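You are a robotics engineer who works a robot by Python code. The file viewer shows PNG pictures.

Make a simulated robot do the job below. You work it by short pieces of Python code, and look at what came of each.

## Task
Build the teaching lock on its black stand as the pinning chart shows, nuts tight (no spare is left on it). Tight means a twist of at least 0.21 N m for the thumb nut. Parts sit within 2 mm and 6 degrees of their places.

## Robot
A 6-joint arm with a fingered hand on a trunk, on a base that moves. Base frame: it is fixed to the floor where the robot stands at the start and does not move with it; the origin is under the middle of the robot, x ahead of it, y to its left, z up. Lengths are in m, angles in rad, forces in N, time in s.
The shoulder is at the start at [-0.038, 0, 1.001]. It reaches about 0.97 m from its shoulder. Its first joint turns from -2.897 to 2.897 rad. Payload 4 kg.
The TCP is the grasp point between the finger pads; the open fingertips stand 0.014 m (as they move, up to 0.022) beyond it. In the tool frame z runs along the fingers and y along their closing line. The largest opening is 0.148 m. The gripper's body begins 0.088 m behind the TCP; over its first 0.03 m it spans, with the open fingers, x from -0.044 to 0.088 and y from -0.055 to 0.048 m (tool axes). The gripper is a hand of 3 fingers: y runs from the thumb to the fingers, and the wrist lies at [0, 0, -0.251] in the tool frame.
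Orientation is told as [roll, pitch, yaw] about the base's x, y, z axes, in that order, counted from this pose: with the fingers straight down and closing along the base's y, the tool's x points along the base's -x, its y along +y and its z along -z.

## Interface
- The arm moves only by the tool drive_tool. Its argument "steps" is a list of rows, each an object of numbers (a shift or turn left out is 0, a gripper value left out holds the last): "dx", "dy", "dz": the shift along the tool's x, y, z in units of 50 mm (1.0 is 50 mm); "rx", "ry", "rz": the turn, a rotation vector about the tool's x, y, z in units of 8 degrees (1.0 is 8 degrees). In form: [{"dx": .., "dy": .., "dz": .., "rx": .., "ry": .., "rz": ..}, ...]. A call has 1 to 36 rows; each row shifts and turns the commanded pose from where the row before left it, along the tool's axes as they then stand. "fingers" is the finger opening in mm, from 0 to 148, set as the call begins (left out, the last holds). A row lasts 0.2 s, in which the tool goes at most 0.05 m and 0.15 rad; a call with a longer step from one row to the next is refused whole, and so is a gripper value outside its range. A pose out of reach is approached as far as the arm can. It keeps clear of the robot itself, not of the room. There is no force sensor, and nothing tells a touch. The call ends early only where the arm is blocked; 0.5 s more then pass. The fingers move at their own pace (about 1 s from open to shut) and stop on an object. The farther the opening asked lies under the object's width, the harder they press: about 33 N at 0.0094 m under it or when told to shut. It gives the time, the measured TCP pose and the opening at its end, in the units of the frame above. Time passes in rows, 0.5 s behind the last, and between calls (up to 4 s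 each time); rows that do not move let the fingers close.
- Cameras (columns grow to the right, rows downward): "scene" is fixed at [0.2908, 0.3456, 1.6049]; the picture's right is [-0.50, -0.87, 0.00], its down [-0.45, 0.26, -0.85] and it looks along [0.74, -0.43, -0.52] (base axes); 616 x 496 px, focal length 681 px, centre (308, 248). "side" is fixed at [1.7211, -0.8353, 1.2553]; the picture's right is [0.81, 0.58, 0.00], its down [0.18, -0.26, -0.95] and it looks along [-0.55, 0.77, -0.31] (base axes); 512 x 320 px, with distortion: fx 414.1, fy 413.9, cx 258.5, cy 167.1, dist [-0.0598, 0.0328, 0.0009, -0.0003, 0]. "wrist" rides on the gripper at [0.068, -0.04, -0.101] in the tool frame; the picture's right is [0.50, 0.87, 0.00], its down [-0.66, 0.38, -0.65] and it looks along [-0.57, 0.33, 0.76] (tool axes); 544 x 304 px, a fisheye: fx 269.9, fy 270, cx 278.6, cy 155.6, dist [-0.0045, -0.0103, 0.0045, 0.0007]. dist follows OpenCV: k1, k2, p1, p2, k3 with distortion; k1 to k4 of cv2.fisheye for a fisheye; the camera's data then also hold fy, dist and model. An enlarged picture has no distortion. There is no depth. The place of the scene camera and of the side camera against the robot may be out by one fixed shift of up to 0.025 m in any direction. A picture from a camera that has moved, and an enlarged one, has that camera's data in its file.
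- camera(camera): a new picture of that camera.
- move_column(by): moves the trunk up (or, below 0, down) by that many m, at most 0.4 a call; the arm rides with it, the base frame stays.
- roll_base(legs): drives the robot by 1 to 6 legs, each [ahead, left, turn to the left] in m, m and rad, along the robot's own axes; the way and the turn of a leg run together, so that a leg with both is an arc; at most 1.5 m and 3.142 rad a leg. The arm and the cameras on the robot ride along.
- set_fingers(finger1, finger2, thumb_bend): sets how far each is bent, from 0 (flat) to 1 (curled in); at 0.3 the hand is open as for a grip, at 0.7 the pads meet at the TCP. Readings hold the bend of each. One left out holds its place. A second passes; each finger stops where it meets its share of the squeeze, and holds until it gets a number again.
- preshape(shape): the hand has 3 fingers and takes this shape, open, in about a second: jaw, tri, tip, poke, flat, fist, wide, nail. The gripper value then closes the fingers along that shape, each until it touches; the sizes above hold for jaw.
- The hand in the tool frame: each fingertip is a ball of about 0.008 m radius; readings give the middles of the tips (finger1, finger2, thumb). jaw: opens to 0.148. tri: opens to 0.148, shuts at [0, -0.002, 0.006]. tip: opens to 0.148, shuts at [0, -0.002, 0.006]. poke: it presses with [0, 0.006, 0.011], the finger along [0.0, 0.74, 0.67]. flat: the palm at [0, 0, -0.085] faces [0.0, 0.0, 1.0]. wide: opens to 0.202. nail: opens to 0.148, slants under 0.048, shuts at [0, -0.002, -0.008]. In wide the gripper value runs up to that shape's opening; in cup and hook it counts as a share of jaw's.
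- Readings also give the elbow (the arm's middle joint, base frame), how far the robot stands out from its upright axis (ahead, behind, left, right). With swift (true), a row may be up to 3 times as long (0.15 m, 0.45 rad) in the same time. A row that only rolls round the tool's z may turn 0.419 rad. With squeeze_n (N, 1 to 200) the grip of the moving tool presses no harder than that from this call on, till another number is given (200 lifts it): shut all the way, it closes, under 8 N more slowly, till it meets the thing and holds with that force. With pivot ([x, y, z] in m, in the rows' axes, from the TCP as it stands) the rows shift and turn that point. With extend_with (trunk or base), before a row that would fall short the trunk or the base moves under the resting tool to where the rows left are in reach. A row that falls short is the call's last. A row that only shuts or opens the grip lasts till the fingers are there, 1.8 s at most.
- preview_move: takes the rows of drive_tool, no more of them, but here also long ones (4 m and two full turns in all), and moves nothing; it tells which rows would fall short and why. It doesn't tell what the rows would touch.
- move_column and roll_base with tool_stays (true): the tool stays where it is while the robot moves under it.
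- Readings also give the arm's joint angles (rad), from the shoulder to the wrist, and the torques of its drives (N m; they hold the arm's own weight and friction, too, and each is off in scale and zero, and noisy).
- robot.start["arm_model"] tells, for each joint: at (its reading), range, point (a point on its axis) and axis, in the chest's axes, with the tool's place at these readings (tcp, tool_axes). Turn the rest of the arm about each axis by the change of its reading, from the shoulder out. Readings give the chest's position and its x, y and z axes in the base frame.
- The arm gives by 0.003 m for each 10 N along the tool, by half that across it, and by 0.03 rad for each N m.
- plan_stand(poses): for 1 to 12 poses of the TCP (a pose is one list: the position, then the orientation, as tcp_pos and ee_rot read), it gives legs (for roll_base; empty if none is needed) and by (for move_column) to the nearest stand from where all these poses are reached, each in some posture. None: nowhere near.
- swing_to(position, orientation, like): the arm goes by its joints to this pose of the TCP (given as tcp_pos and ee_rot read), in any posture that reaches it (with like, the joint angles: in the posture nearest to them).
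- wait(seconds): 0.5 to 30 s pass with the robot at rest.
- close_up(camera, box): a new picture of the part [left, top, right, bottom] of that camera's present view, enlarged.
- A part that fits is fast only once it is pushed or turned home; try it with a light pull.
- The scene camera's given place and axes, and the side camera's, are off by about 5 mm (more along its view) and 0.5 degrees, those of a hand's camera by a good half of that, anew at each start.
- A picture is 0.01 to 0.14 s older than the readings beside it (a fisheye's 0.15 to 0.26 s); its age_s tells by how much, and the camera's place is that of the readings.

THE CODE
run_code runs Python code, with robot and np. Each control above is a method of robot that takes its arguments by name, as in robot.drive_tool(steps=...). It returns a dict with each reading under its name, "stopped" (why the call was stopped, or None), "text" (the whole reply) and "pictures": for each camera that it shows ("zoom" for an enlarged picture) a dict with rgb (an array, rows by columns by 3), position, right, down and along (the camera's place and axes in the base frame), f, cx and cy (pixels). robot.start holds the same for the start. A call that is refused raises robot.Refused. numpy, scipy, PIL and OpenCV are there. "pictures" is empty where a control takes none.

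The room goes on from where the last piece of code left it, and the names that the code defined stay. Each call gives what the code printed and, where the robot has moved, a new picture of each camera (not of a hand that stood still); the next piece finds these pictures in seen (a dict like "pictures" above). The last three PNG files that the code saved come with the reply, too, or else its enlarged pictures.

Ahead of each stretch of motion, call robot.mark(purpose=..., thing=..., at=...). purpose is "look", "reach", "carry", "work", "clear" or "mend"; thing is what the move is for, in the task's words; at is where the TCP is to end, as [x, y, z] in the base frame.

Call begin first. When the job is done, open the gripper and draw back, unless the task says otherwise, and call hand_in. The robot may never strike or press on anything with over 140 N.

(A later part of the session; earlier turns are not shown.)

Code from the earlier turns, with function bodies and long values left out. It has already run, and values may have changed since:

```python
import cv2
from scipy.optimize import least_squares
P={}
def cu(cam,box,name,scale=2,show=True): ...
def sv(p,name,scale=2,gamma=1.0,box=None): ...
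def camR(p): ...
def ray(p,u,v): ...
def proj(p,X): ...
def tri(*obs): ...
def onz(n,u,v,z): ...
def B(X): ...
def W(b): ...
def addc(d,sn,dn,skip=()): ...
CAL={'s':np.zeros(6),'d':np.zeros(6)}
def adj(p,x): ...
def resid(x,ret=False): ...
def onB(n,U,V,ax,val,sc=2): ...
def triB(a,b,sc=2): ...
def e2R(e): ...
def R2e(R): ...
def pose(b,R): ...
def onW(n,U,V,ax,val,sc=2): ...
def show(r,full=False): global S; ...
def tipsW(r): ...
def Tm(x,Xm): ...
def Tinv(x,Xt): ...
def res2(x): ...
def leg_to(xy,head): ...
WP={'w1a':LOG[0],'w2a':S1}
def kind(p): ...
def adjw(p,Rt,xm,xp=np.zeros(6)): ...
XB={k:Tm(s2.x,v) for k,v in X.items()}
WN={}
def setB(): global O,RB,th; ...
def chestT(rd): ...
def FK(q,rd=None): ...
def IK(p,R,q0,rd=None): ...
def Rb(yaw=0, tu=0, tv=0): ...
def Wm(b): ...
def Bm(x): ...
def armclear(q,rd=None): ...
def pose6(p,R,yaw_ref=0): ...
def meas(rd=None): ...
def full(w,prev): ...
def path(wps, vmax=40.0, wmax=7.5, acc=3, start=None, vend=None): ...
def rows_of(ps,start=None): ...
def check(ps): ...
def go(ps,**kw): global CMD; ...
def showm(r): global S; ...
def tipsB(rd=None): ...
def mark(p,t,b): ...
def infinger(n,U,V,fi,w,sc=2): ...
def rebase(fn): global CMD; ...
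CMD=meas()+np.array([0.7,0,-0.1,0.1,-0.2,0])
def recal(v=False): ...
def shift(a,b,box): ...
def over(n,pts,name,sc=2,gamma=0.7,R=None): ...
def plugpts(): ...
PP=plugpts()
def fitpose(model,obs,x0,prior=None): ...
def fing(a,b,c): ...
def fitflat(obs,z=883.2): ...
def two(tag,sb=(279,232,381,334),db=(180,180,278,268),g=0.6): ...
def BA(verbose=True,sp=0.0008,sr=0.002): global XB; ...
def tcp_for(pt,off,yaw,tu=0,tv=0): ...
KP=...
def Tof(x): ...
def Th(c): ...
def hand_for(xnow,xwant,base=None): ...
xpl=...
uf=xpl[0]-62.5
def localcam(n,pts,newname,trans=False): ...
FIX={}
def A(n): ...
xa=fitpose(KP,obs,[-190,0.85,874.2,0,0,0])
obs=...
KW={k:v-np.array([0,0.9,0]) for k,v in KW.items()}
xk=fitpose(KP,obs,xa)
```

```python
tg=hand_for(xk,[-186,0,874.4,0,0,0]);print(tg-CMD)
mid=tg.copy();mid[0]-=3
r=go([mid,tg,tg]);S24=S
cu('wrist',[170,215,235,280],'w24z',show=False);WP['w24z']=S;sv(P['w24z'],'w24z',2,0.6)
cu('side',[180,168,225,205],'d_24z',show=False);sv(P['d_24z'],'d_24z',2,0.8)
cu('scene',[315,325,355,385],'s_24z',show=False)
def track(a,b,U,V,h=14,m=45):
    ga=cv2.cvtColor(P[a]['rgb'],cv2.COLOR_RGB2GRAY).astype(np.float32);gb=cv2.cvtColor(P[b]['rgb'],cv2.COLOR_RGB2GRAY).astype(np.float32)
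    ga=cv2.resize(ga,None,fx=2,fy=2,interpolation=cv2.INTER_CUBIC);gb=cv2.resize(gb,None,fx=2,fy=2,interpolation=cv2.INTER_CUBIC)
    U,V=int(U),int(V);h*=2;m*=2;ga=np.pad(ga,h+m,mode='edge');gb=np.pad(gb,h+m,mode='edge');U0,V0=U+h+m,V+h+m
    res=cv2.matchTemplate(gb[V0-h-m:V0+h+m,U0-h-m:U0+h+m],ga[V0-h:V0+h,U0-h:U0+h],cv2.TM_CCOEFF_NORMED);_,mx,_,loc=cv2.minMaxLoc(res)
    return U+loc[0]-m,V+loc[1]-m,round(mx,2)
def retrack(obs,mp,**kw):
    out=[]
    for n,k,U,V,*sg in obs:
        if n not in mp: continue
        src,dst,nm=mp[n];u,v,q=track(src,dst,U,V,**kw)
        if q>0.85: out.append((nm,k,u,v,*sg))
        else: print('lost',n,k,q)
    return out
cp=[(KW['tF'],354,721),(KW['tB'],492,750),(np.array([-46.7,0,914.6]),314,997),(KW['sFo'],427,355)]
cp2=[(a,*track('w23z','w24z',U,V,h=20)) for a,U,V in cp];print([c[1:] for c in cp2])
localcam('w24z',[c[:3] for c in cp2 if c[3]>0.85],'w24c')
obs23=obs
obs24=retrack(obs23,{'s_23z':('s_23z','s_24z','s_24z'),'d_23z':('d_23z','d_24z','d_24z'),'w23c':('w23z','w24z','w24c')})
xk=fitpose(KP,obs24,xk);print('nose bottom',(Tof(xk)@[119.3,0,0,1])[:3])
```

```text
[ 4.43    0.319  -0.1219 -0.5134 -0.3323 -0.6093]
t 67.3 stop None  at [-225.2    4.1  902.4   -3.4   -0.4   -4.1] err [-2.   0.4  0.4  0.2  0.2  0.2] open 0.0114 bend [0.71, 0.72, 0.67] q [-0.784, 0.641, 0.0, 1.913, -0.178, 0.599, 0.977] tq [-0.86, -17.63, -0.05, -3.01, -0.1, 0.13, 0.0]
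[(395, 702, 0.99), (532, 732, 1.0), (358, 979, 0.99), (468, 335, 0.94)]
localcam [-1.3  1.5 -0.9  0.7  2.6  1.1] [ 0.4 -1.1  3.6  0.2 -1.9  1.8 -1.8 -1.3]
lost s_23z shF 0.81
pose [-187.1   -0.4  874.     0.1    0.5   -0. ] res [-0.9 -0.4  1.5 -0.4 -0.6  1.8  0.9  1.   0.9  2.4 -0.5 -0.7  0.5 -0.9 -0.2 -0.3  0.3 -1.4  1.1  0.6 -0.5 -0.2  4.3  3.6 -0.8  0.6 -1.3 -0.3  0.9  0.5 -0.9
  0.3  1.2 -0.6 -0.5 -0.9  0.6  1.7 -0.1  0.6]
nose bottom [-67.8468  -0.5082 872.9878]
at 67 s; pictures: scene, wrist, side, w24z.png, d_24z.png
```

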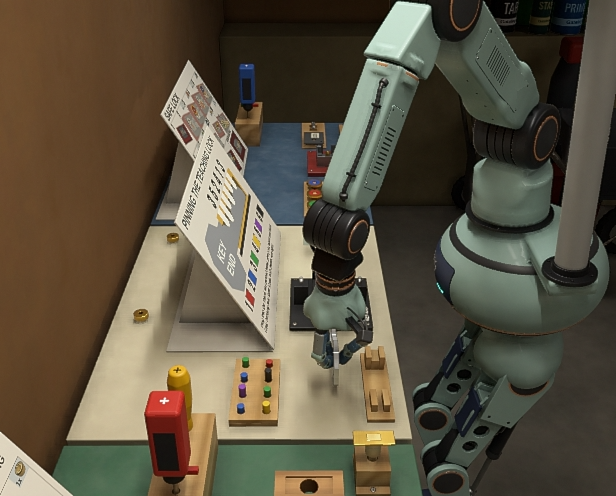

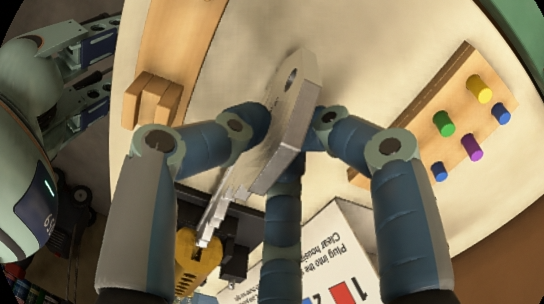

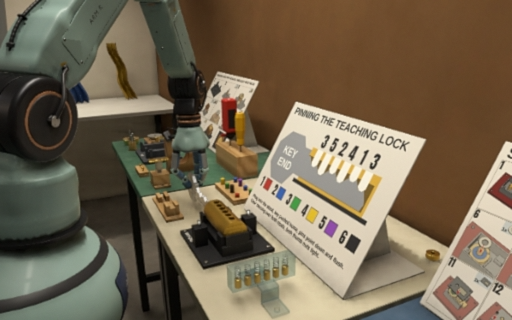

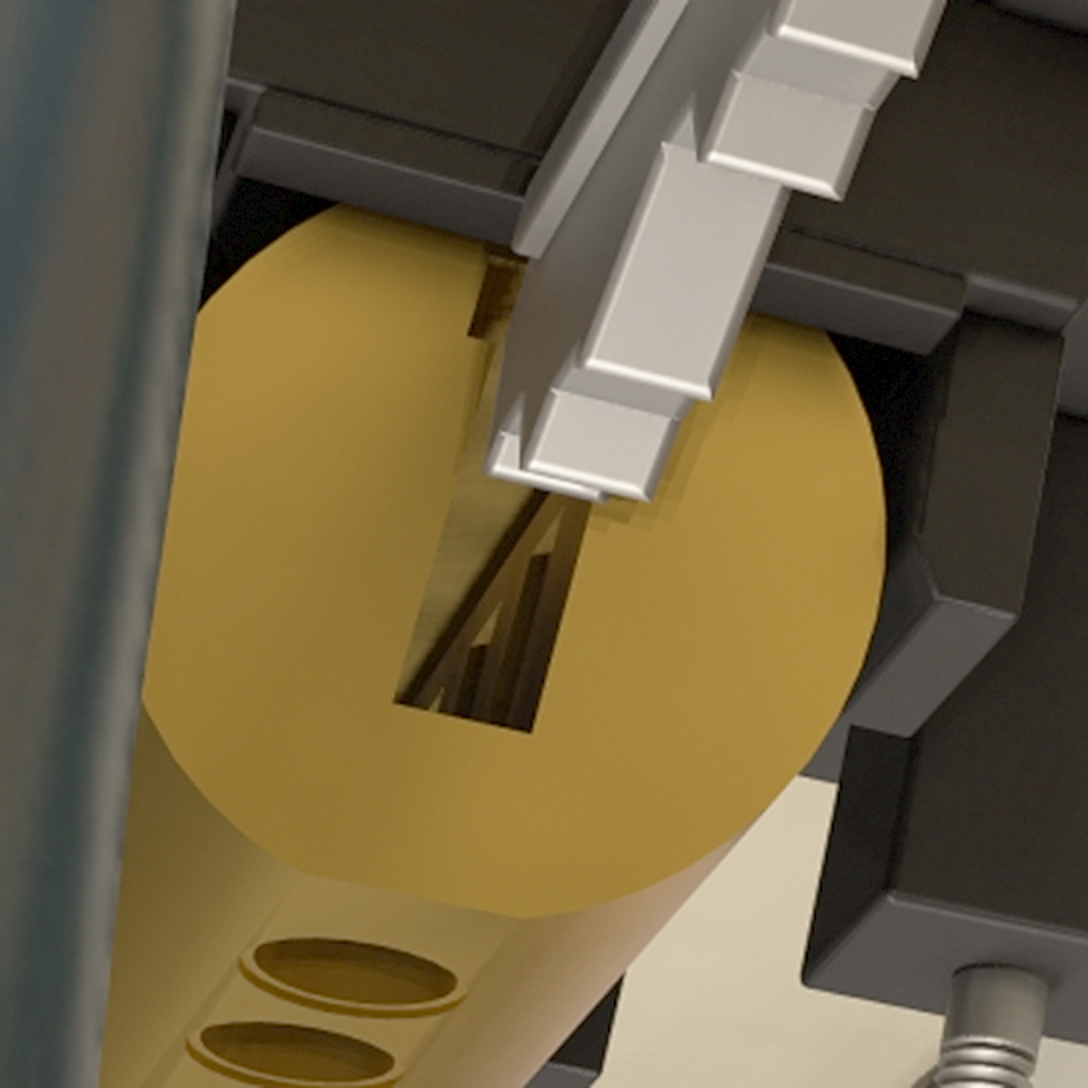

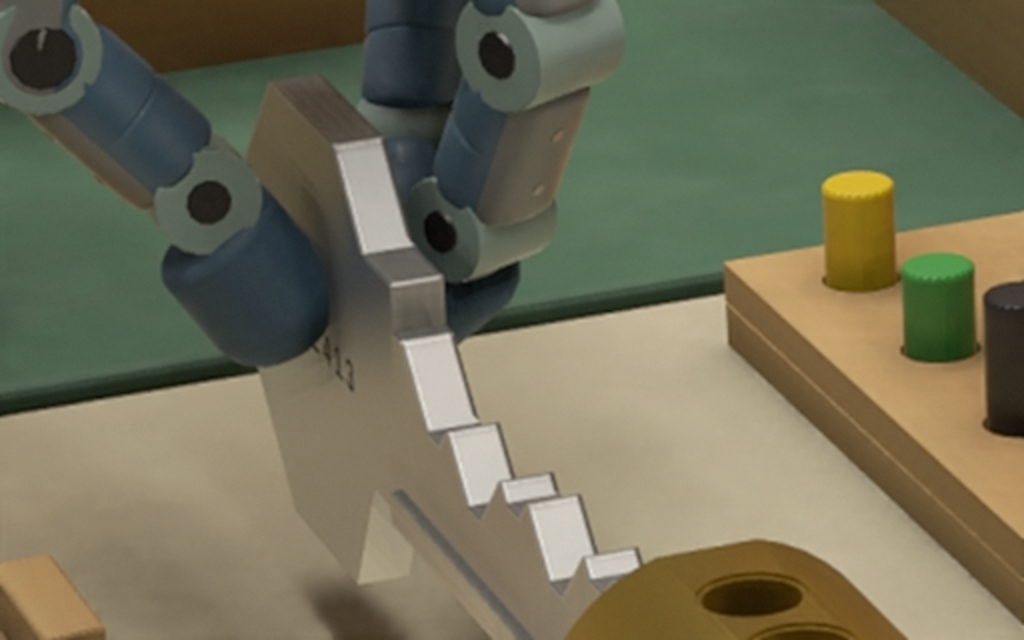

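```python
mark('work','key',(-100,4,902))
c=CMD+np.array([0,0.4,0.0,0,0,-0.5])
r=go([c,c]+[c+np.array([d,0,0,0,0,0]) for d in (2,4.5,7,10,13,16)]);S25=S
cu('wrist',[170,215,235,280],'w25z',show=False);WP['w25z']=S;sv(P['w25z'],'w25z',2,0.6)
cu('side',[180,168,225,205],'d_25z',show=False);sv(P['d_25z'],'d_25z',2,0.8)
cu('scene',[315,325,355,385],'s_25z',show=False)
obs25=retrack(obs24,{'s_24z':('s_24z','s_25z','s_25z'),'d_24z':('d_24z','d_25z','d_25z')},m=70)
xk=fitpose(KP,obs25,xk);print('nose bottom',(Tof(xk)@[119.3,0,0,1])[:3],r['fingertips'])
```

```text
t 69.4 stop None  at [-209.     4.6  903.3   -3.7   -0.4   -4.7] err [-1.7  0.4  1.3 -0.2  0.2  0.1] open 0.0114 bend [0.71, 0.72, 0.67] q [-0.761, 0.625, 0.0, 1.946, -0.195, 0.588, 0.979] tq [-0.42, -17.28, -0.02, -2.78, -0.07, 0.22, -0.02]
lost s_24z bowtopE_F 0.82
lost d_24z pk4B 0.79
pose [-169.7   -1.   874.5   -0.8   -0.9   -0.6] res [-2.1 -0.2  0.8  0.5  0.5  0.1  2.5 -0.7 -0.3  0.1  0.1  0.2 -0.2 -0.7  0.2 -1.4  0.1 -0.4 -1.6 -0.9 65.4 16.  38.  33.4]
nose bottom [-50.4231  -2.2103 876.2408] [[0.0069, 0.0061, 0.0015], [-0.0017, 0.0059, 0.0037], [-0.0001, -0.012, 0.0043]]
at 69 s; pictures: scene, wrist, side, w25z.png, d_25z.png
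```

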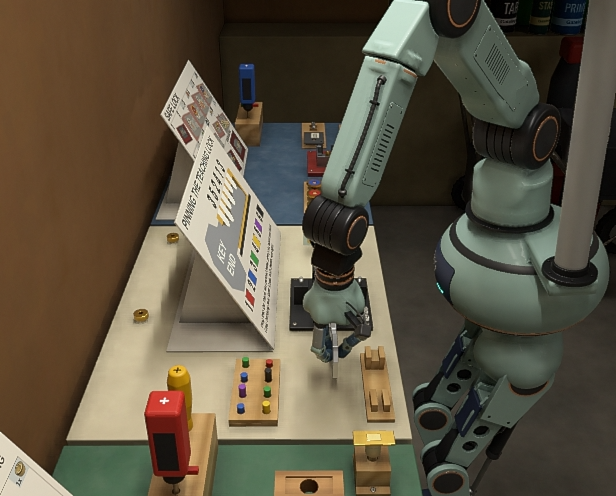

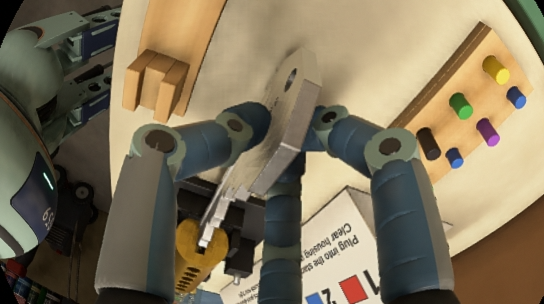

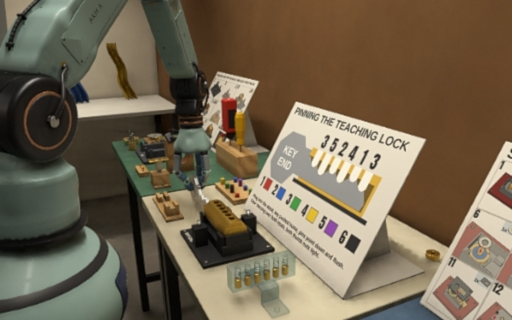

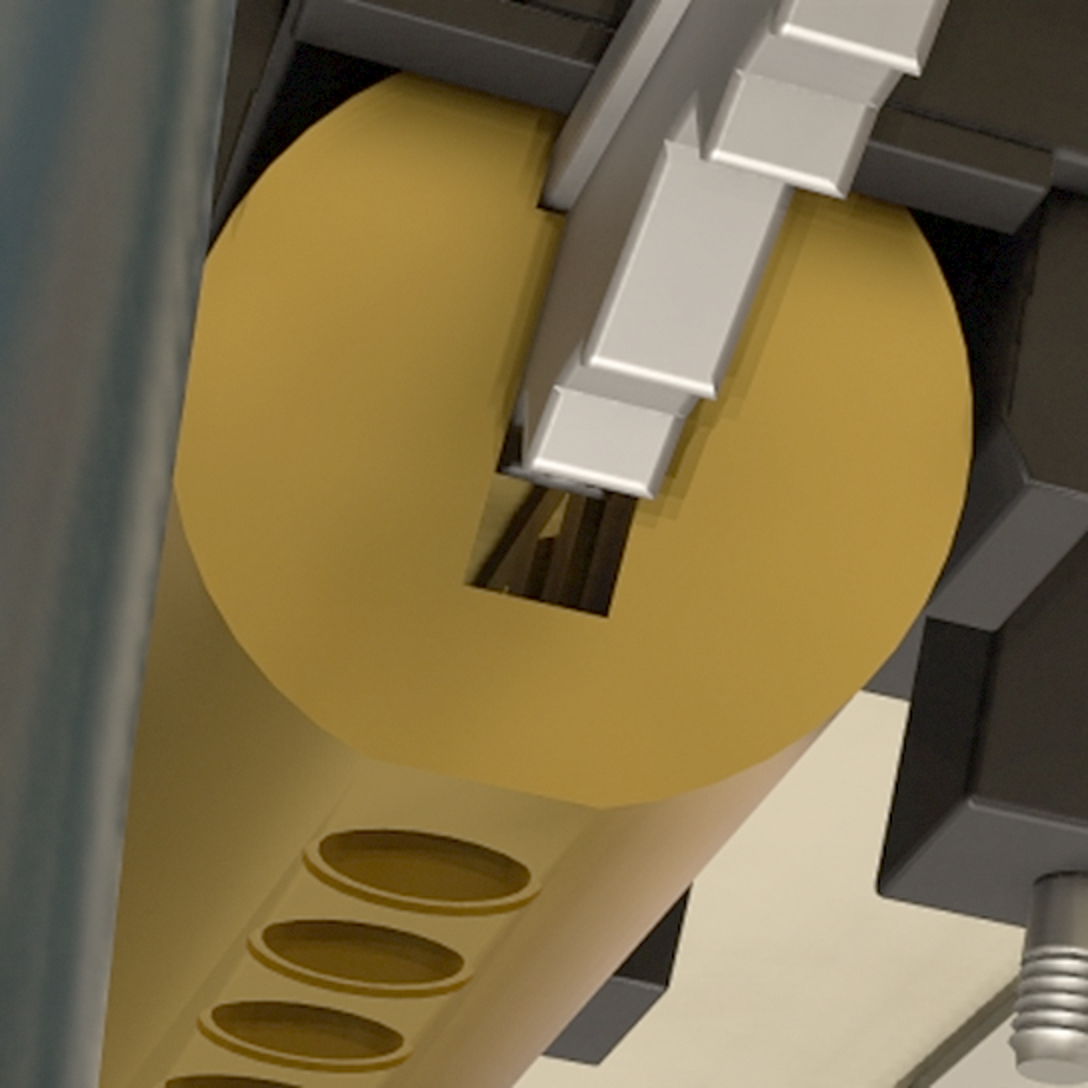

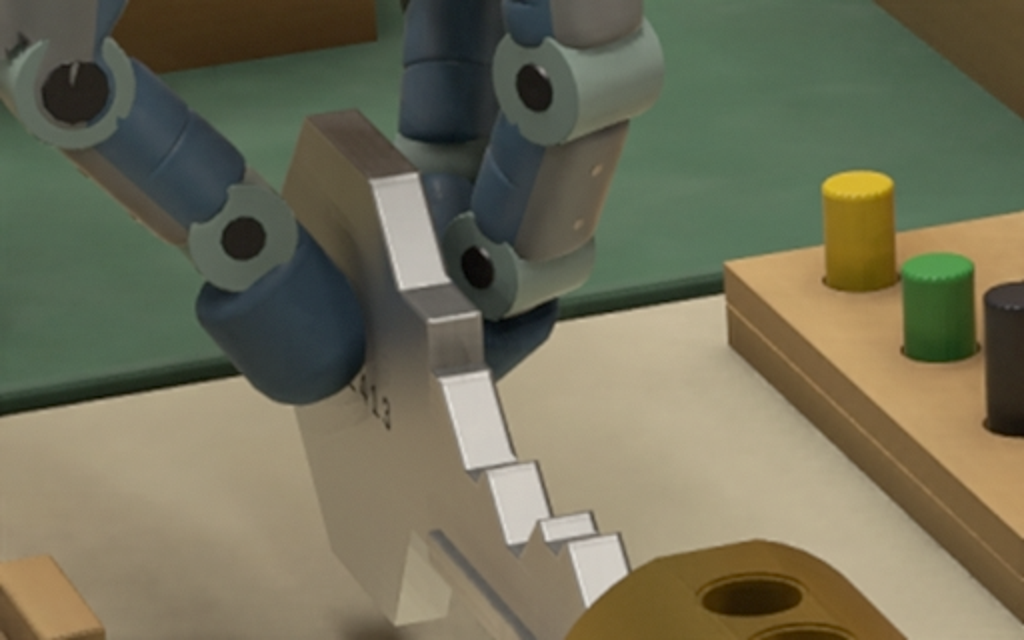

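```python
c0=CMD.copy();ds=[4,12,23,35,47,59,71,82,91,98,102,105,107.5,109.5,111]
r=go([c0+np.array([d,0,-0.003*d,0,0,0]) for d in ds]);print(r['fingertips']);S26=S
cu('wrist',[130,10,420,300],'w26');WP['w26']=S
two('26',(285,270,385,370),(170,170,260,245))
```

```text
t 72.5 stop None  at [-100.5    4.3  902.3   -3.7   -0.3   -4.7] err [-4.2  0.1  0.6 -0.2  0.3  0.1] open 0.011 bend [0.71, 0.72, 0.67] q [-0.56, 0.518, 0.0, 2.176, -0.251, 0.445, 0.841] tq [3.21, -14.13, -0.1, -1.3, -0.55, 1.5, -0.1]
[[0.0069, 0.0061, 0.0015], [-0.0017, 0.0059, 0.0037], [-0.0001, -0.012, 0.0043]]
at 73 s; pictures: scene, wrist, side, w26.png, s_26.png, d_26.png
```

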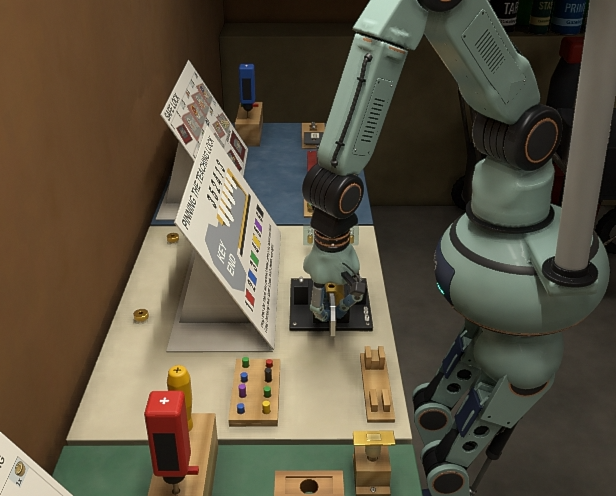

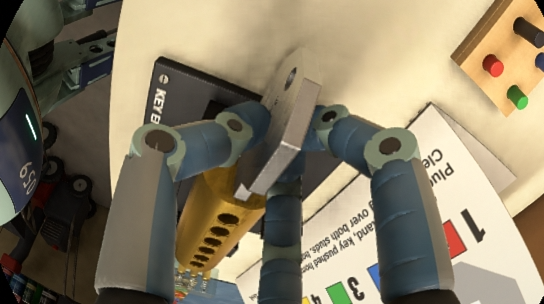

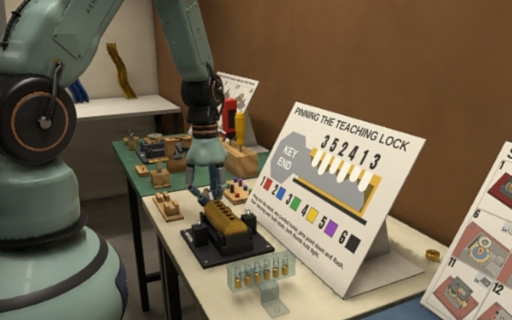

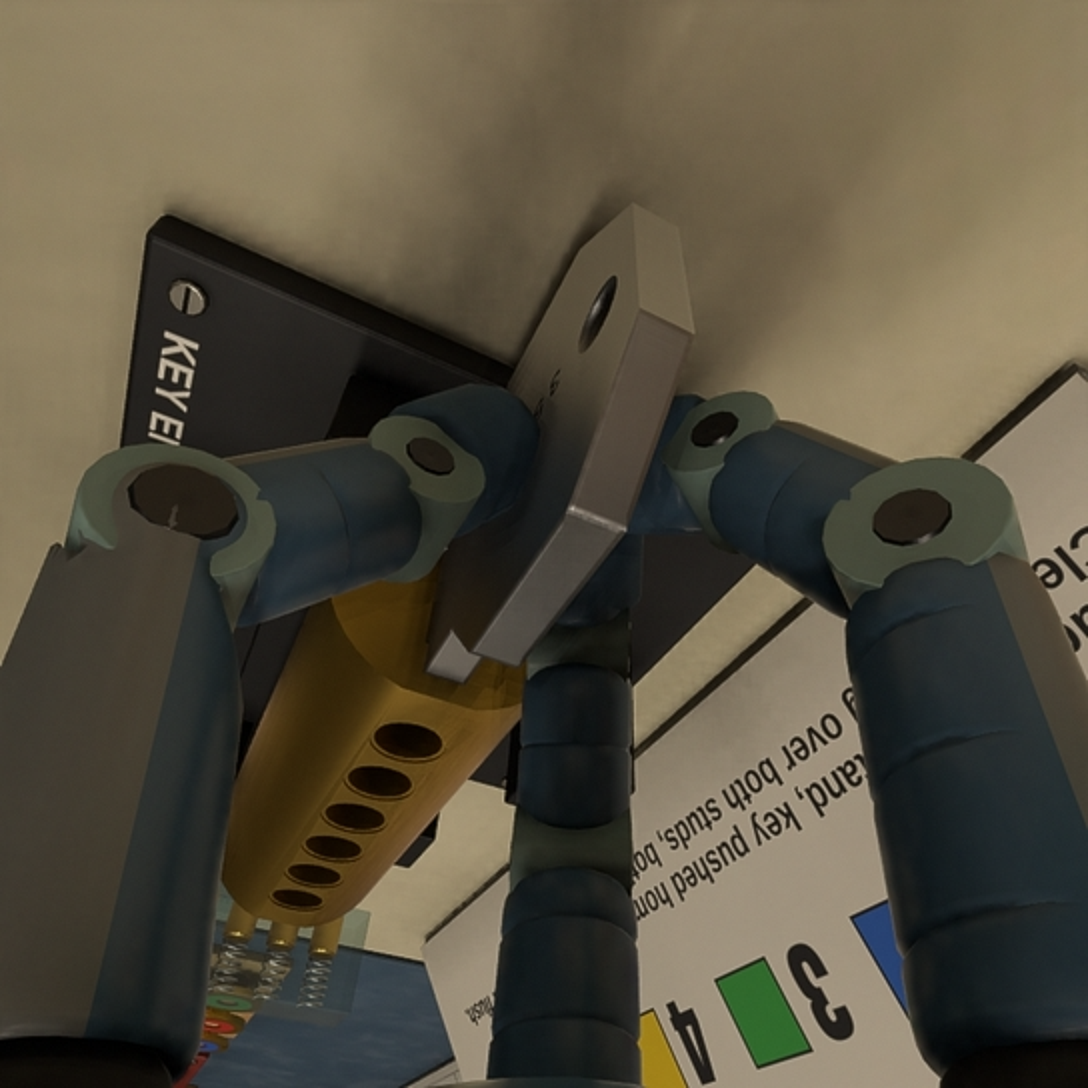

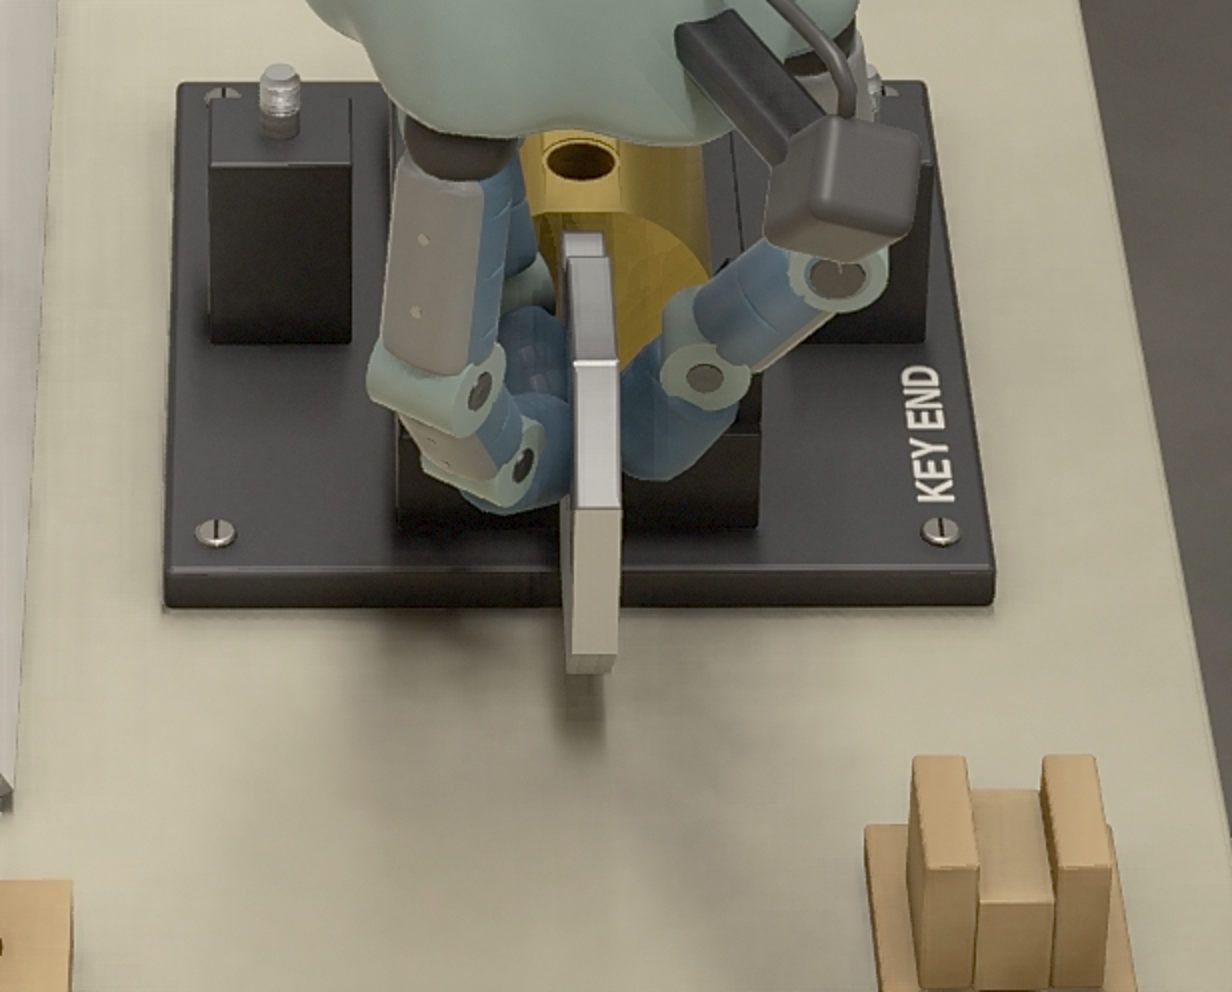

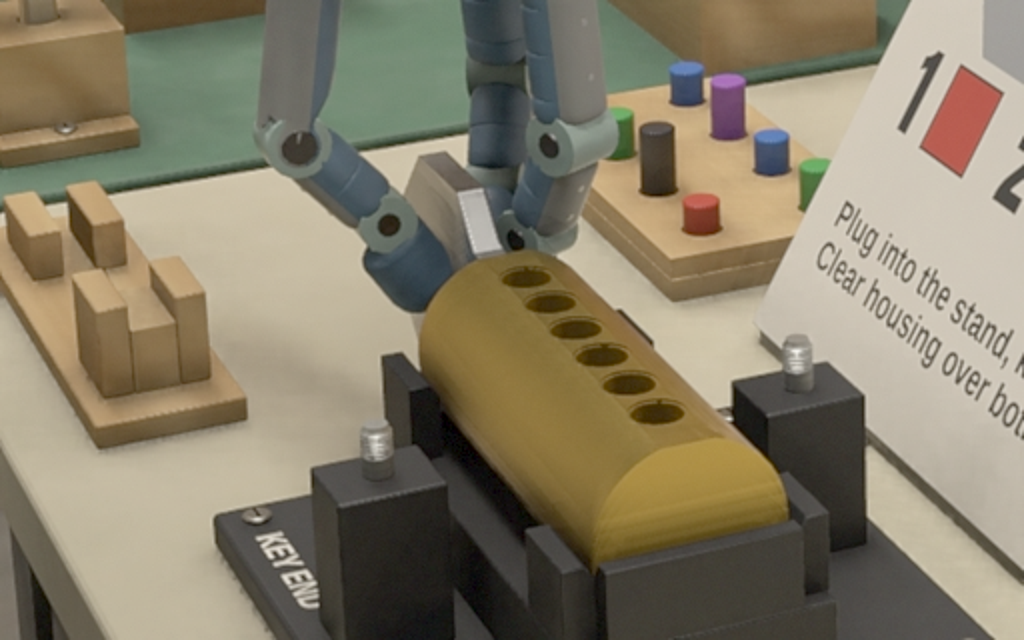

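```python
obs=[('s_26','bowtopK_F',617,362),('s_26','bowtopK_B',574,362),('s_26','bowtopE_F',610,256),('s_26','bowtopE_B',568,256),('s_26','shF',604,232),('s_26','shB',562,232),('s_26','rearTF',622,507),('s_26','rearTB',577,507),('s_26','rearBF',617,654),
('d_26','bowtopE_F',456,195),('d_26','bowtopE_B',483,190),('d_26','bowtopK_F',419,156),('d_26','bowtopK_B',446,152)]
xk=fitpose(KP,obs,[-63,0,874,0,0,0],prior=[9,9,9,1,1,1])
xpl=fitpose(PP,[('s_26','g1',581,159)]+[('d_26','g%d'%(i+1),*uv) for i,uv in enumerate([(526,276),(550,301),(576,327),(602,355),(629,383),(657,412)])],[0,0,890.5,0,0,180],prior=[5,5,5,0.1,0.1,0.3])
print('face from top edge',onB('s_26',582,212,2,xpl[2]+24))
cu('wrist',[205,165,270,230],'t1',show=False);sv(P['t1'],'t1',2,0.5)
```

```text
pose [-61.9  -0.1 874.2  -0.3  -0.2   0.1] res [ 0.4 -0.5  0.6 -0.1  0.3  0.4  0.4  0.4 -0.3 -0.   0.3  0.2 -1.   0.1  0.2 -0.   0.  -0.1  0.9 -0.6  0.6 -0.7  0.5  0.2  0.1  0.4  0.1 -0.   0.  -0.3 -0.2
  0.1]
pose [  1.   -0.3 890.9  -0.   -0.  179.9] res [ 0.5  0.2  0.2  0.3  0.4  0.3 -0.   0.3  0.  -0.3  0.  -0.3  0.  -0.4  0.2 -0.1  0.1 -0.  -0.2 -0.2]
face from top edge [-62.4   0.4 914.9]
at 73 s; pictures: t1.png
```

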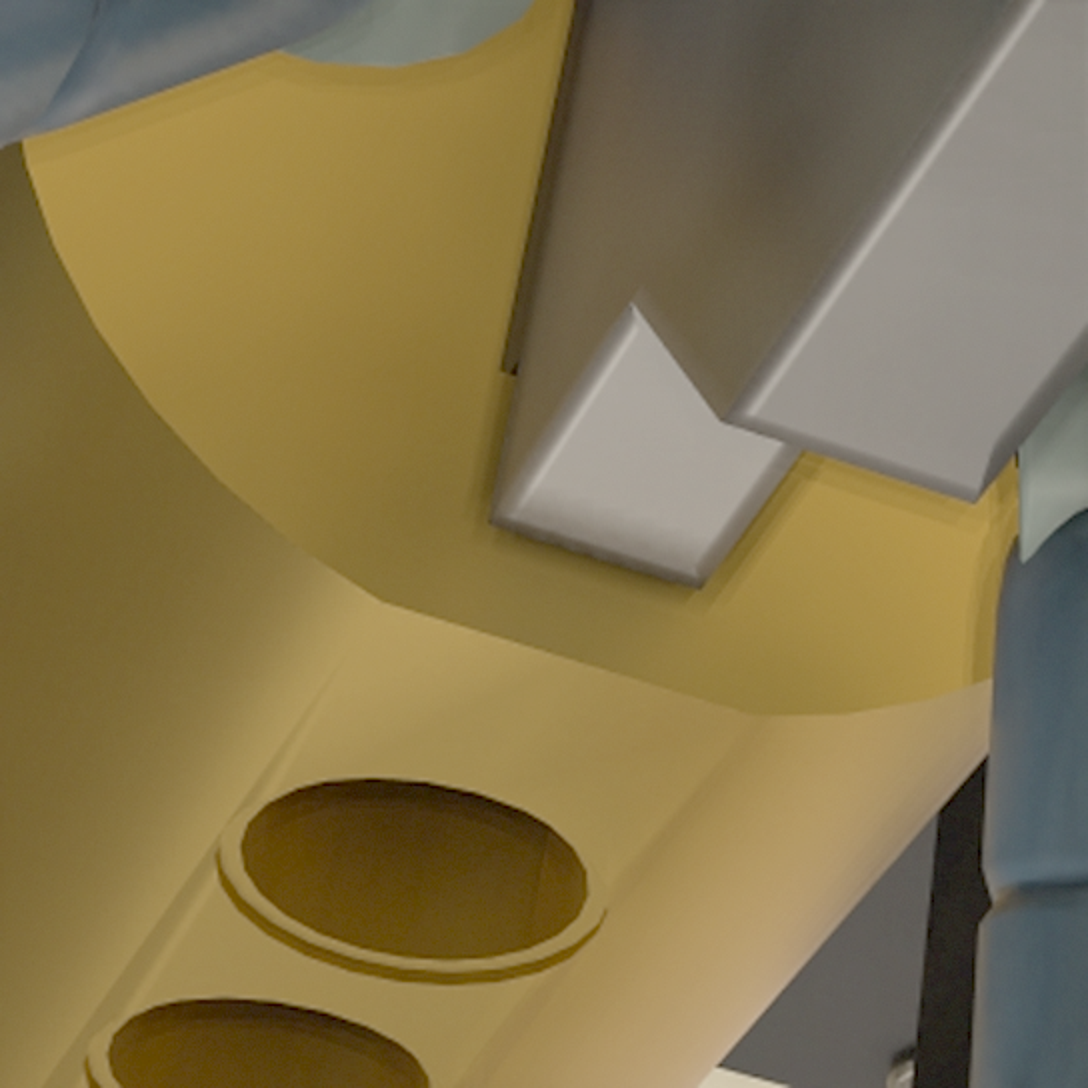

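```python
c1=CMD.copy()
r=go([c1+np.array([d,0,0,0,0,0]) for d in (-3,-6,-8)])
cu('wrist',[205,165,270,230],'t2',show=False);sv(P['t2'],'t2',2,0.5)
cu('scene',[285,270,385,370],'s_27',show=False);cu('side',[170,170,260,245],'d_27',show=False)
o=retrack(obs,{'s_26':('s_26','s_27','s_27'),'d_26':('d_26','d_27','d_27')},m=15);xk=fitpose(KP,o,xk,prior=[9,9,9,1,1,1])
print(track('d_26','d_27',602,355,m=8),track('s_26','s_27',581,159,m=8))
```

```text
t 73.4 stop None  at [-105.5    3.7  901.1   -3.6   -0.5   -4.8] err [-1.3 -0.4 -0.6 -0.1  0.1  0.1] open 0.011 bend [0.71, 0.72, 0.67] q [-0.576, 0.525, 0.0, 2.164, -0.251, 0.454, 0.855] tq [-0.98, -14.14, -0.17, -2.51, -0.06, -0.01, 0.04]
lost s_26 shF 0.76
lost s_26 shB 0.78
lost d_26 bowtopK_B 0.84
pose [-65.2  -0.4 874.3  -0.3  -1.    0.3] res [ 0.5 -0.3  0.6  0.2  0.5  0.3  0.6  0.3 -1.3  0.2  0.4  0.1  0.1 -0.3  1.2  0.1  0.8 -0.1  1.9 -1.2 -0.4 -0.   0.  -0.  -0.8  0.2]
(602, 355, 1.0) (581, 159, 0.86)
at 73 s; pictures: scene, wrist, side, t2.png
```

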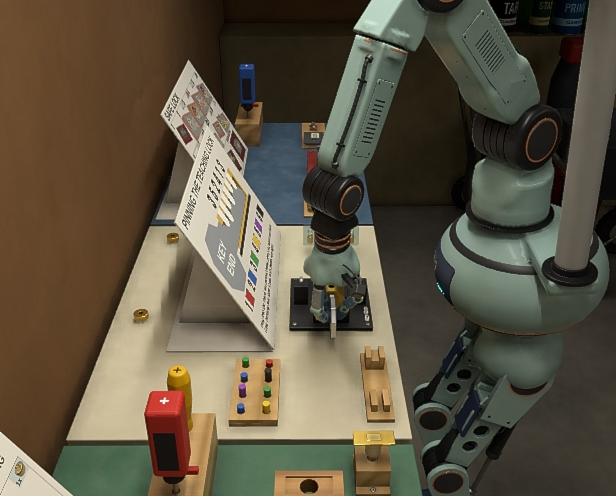

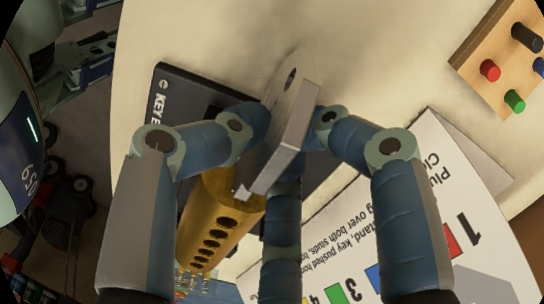

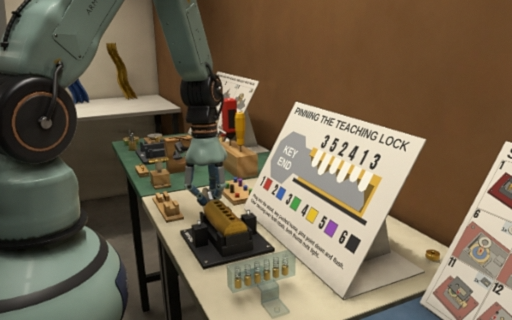

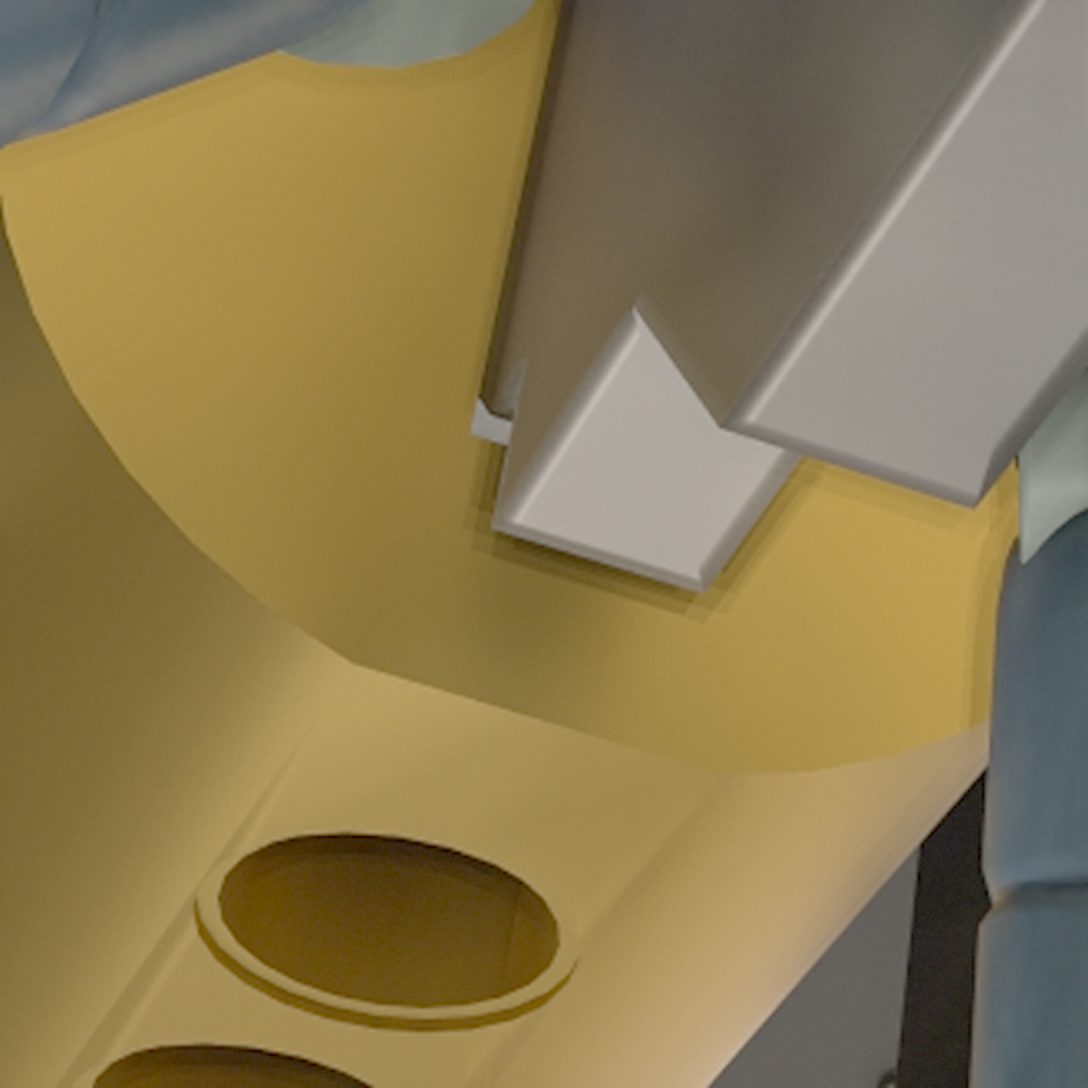

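```python
r=go([c1+np.array([d,0,0,0,0,0]) for d in (-5,-2,0.5,2.5,3,3)])
r=go([c1+np.array([d,0,0,0,0,0]) for d in (0,-2)])
cu('wrist',[205,165,270,230],'t2',show=False);sv(P['t2'],'t2',1,0.5)
print('block',triB(('w1a',808,440),('d_20',515,62)),triB(('w1a',921,536),('d_20',634,52)), onB('w1a',892,411,2,950))
print({k:np.round(Bm(XB[k]),1) for k in ['greenF','purple','yellow','blueK','blue2','red','greenB','black','trayKF']})
```

```text
t 74.9 stop None  at [-98.9   5.3 902.1  -3.8  -0.2  -4.6] err [-5.6  1.2  0.4 -0.2  0.4  0.2] open 0.011 bend [0.71, 0.72, 0.67] q [-0.557, 0.517, 0.0, 2.18, -0.25, 0.438, 0.836] tq [6.6, -13.04, -0.07, -0.03, -1.13, 3.75, -0.12]
t 75.8 stop None  at [-100.2    4.3  903.    -3.7   -0.3   -4.9] err [-2.   0.2  1.3 -0.2  0.3 -0.1] open 0.011 bend [0.71, 0.72, 0.67] q [-0.564, 0.52, 0.0, 2.175, -0.253, 0.447, 0.846] tq [1.46, -13.95, -0.07, -2.04, -0.28, 0.85, -0.05]
block (array([-492.3,   21.5,  944.8]), np.float64(9.9)) (array([-501.8,   88.8,  947.9]), np.float64(0.07)) [-545.2    1.5  950. ]
{'greenF': array([-264.9,  110. ,  867.3]), 'purple': array([-264.9,  149.8,  872.1]), 'yellow': array([-300.8,  110. ,  869.7]), 'blueK': array([-300.8,  149.9,  864.9]), 'blue2': array([-229.1,  149.8,  864.9]), 'red': array([-193.1,  109.9,  862.3]), 'greenB': array([-193.3,  149.8,  867.3]), 'black': array([-229. ,  109.9,  874.4]), 'trayKF': array([-318.8,   91.9,  852.5])}
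at 76 s; pictures: scene, wrist, side, t2.png
```

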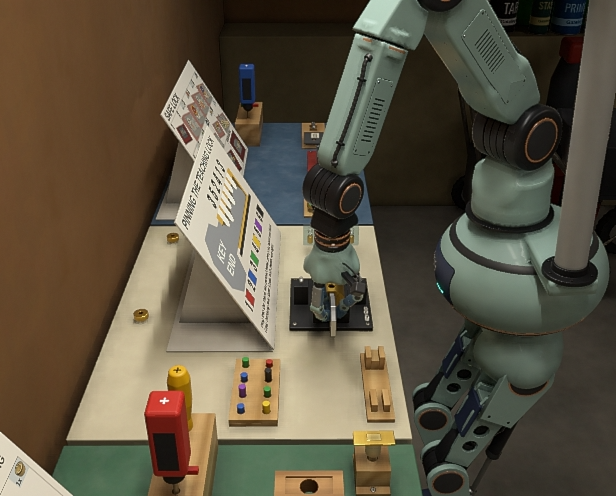

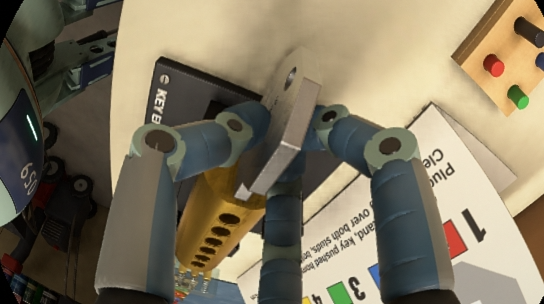

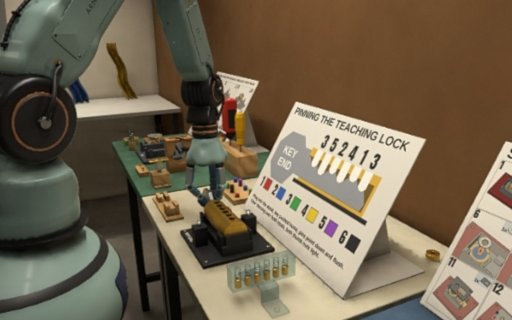

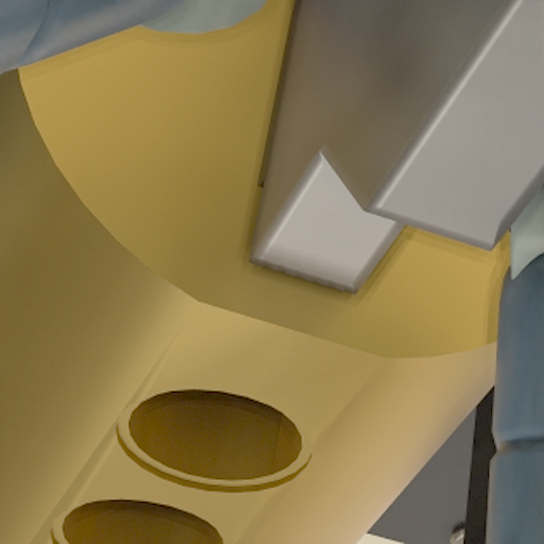

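```python
mark('clear','key',(-104,6,945))
r=go([CMD],fingers=28)
r=go(path([(-103,5,942,-3,0,-3)],vmax=20,acc=1.5)) 
mark('reach','green pin (3)',(-264.9,110,869))
r=go(path([(-150,40,948,-1,0,-1),(-245,102,925,0,0,0),(-264.9,110,892,0,0,0)],vmax=36,acc=2),fingers=24);print(r['fingertips'],tipsB());S28=S
cu('wrist',[190,30,370,210],'w28');WP['w28']=S
two('28',(205,348,307,430),(190,150,275,216),0.8)
```

```text
t 77.1 stop None  at [-100.1    4.4  903.2   -3.6   -0.4   -5. ] err [-1.8  0.3  1.5 -0.1  0.2 -0.1] open 0.0267 bend [0.63, 0.63, 0.63] q [-0.564, 0.52, 0.0, 2.173, -0.255, 0.45, 0.846] tq [-0.12, -13.92, -0.1, -1.61, -0.15, 0.98, 0.18]
t 78.3 stop None  at [-103.5    4.2  942.3   -3.     0.2   -3. ] err [-0.5 -0.8  0.3  0.   0.2  0. ] open 0.0272 bend [0.63, 0.62, 0.63] q [-0.562, 0.412, 0.0, 2.189, -0.18, 0.508, 0.756] tq [-0.35, -13.66, -0.05, -2.59, -0.11, -0.02, 0.02]
t 80.1 stop None  at [-265.8  111.2  893.1   -0.3    0.1   -0.1] err [-0.9  1.2  1.1 -0.3  0.1 -0.1] open 0.0232 bend [0.64, 0.64, 0.64] q [-0.684, 0.822, 0.0, 1.532, -0.075, 0.731, 0.73] tq [-0.6, -20.07, -0.12, -3.43, 0.0, -0.06, -0.03]
[[0.0174, 0.0097, 0.0061], [-0.0175, 0.0101, 0.0057], [-0.0006, -0.0188, 0.0058]] [[-283.2  121.   887. ]
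 [-248.3  121.2  887.4]
 [-265.3   92.4  887.3]]
at 80 s; pictures: scene, wrist, side, w28.png, s_28.png, d_28.png
```

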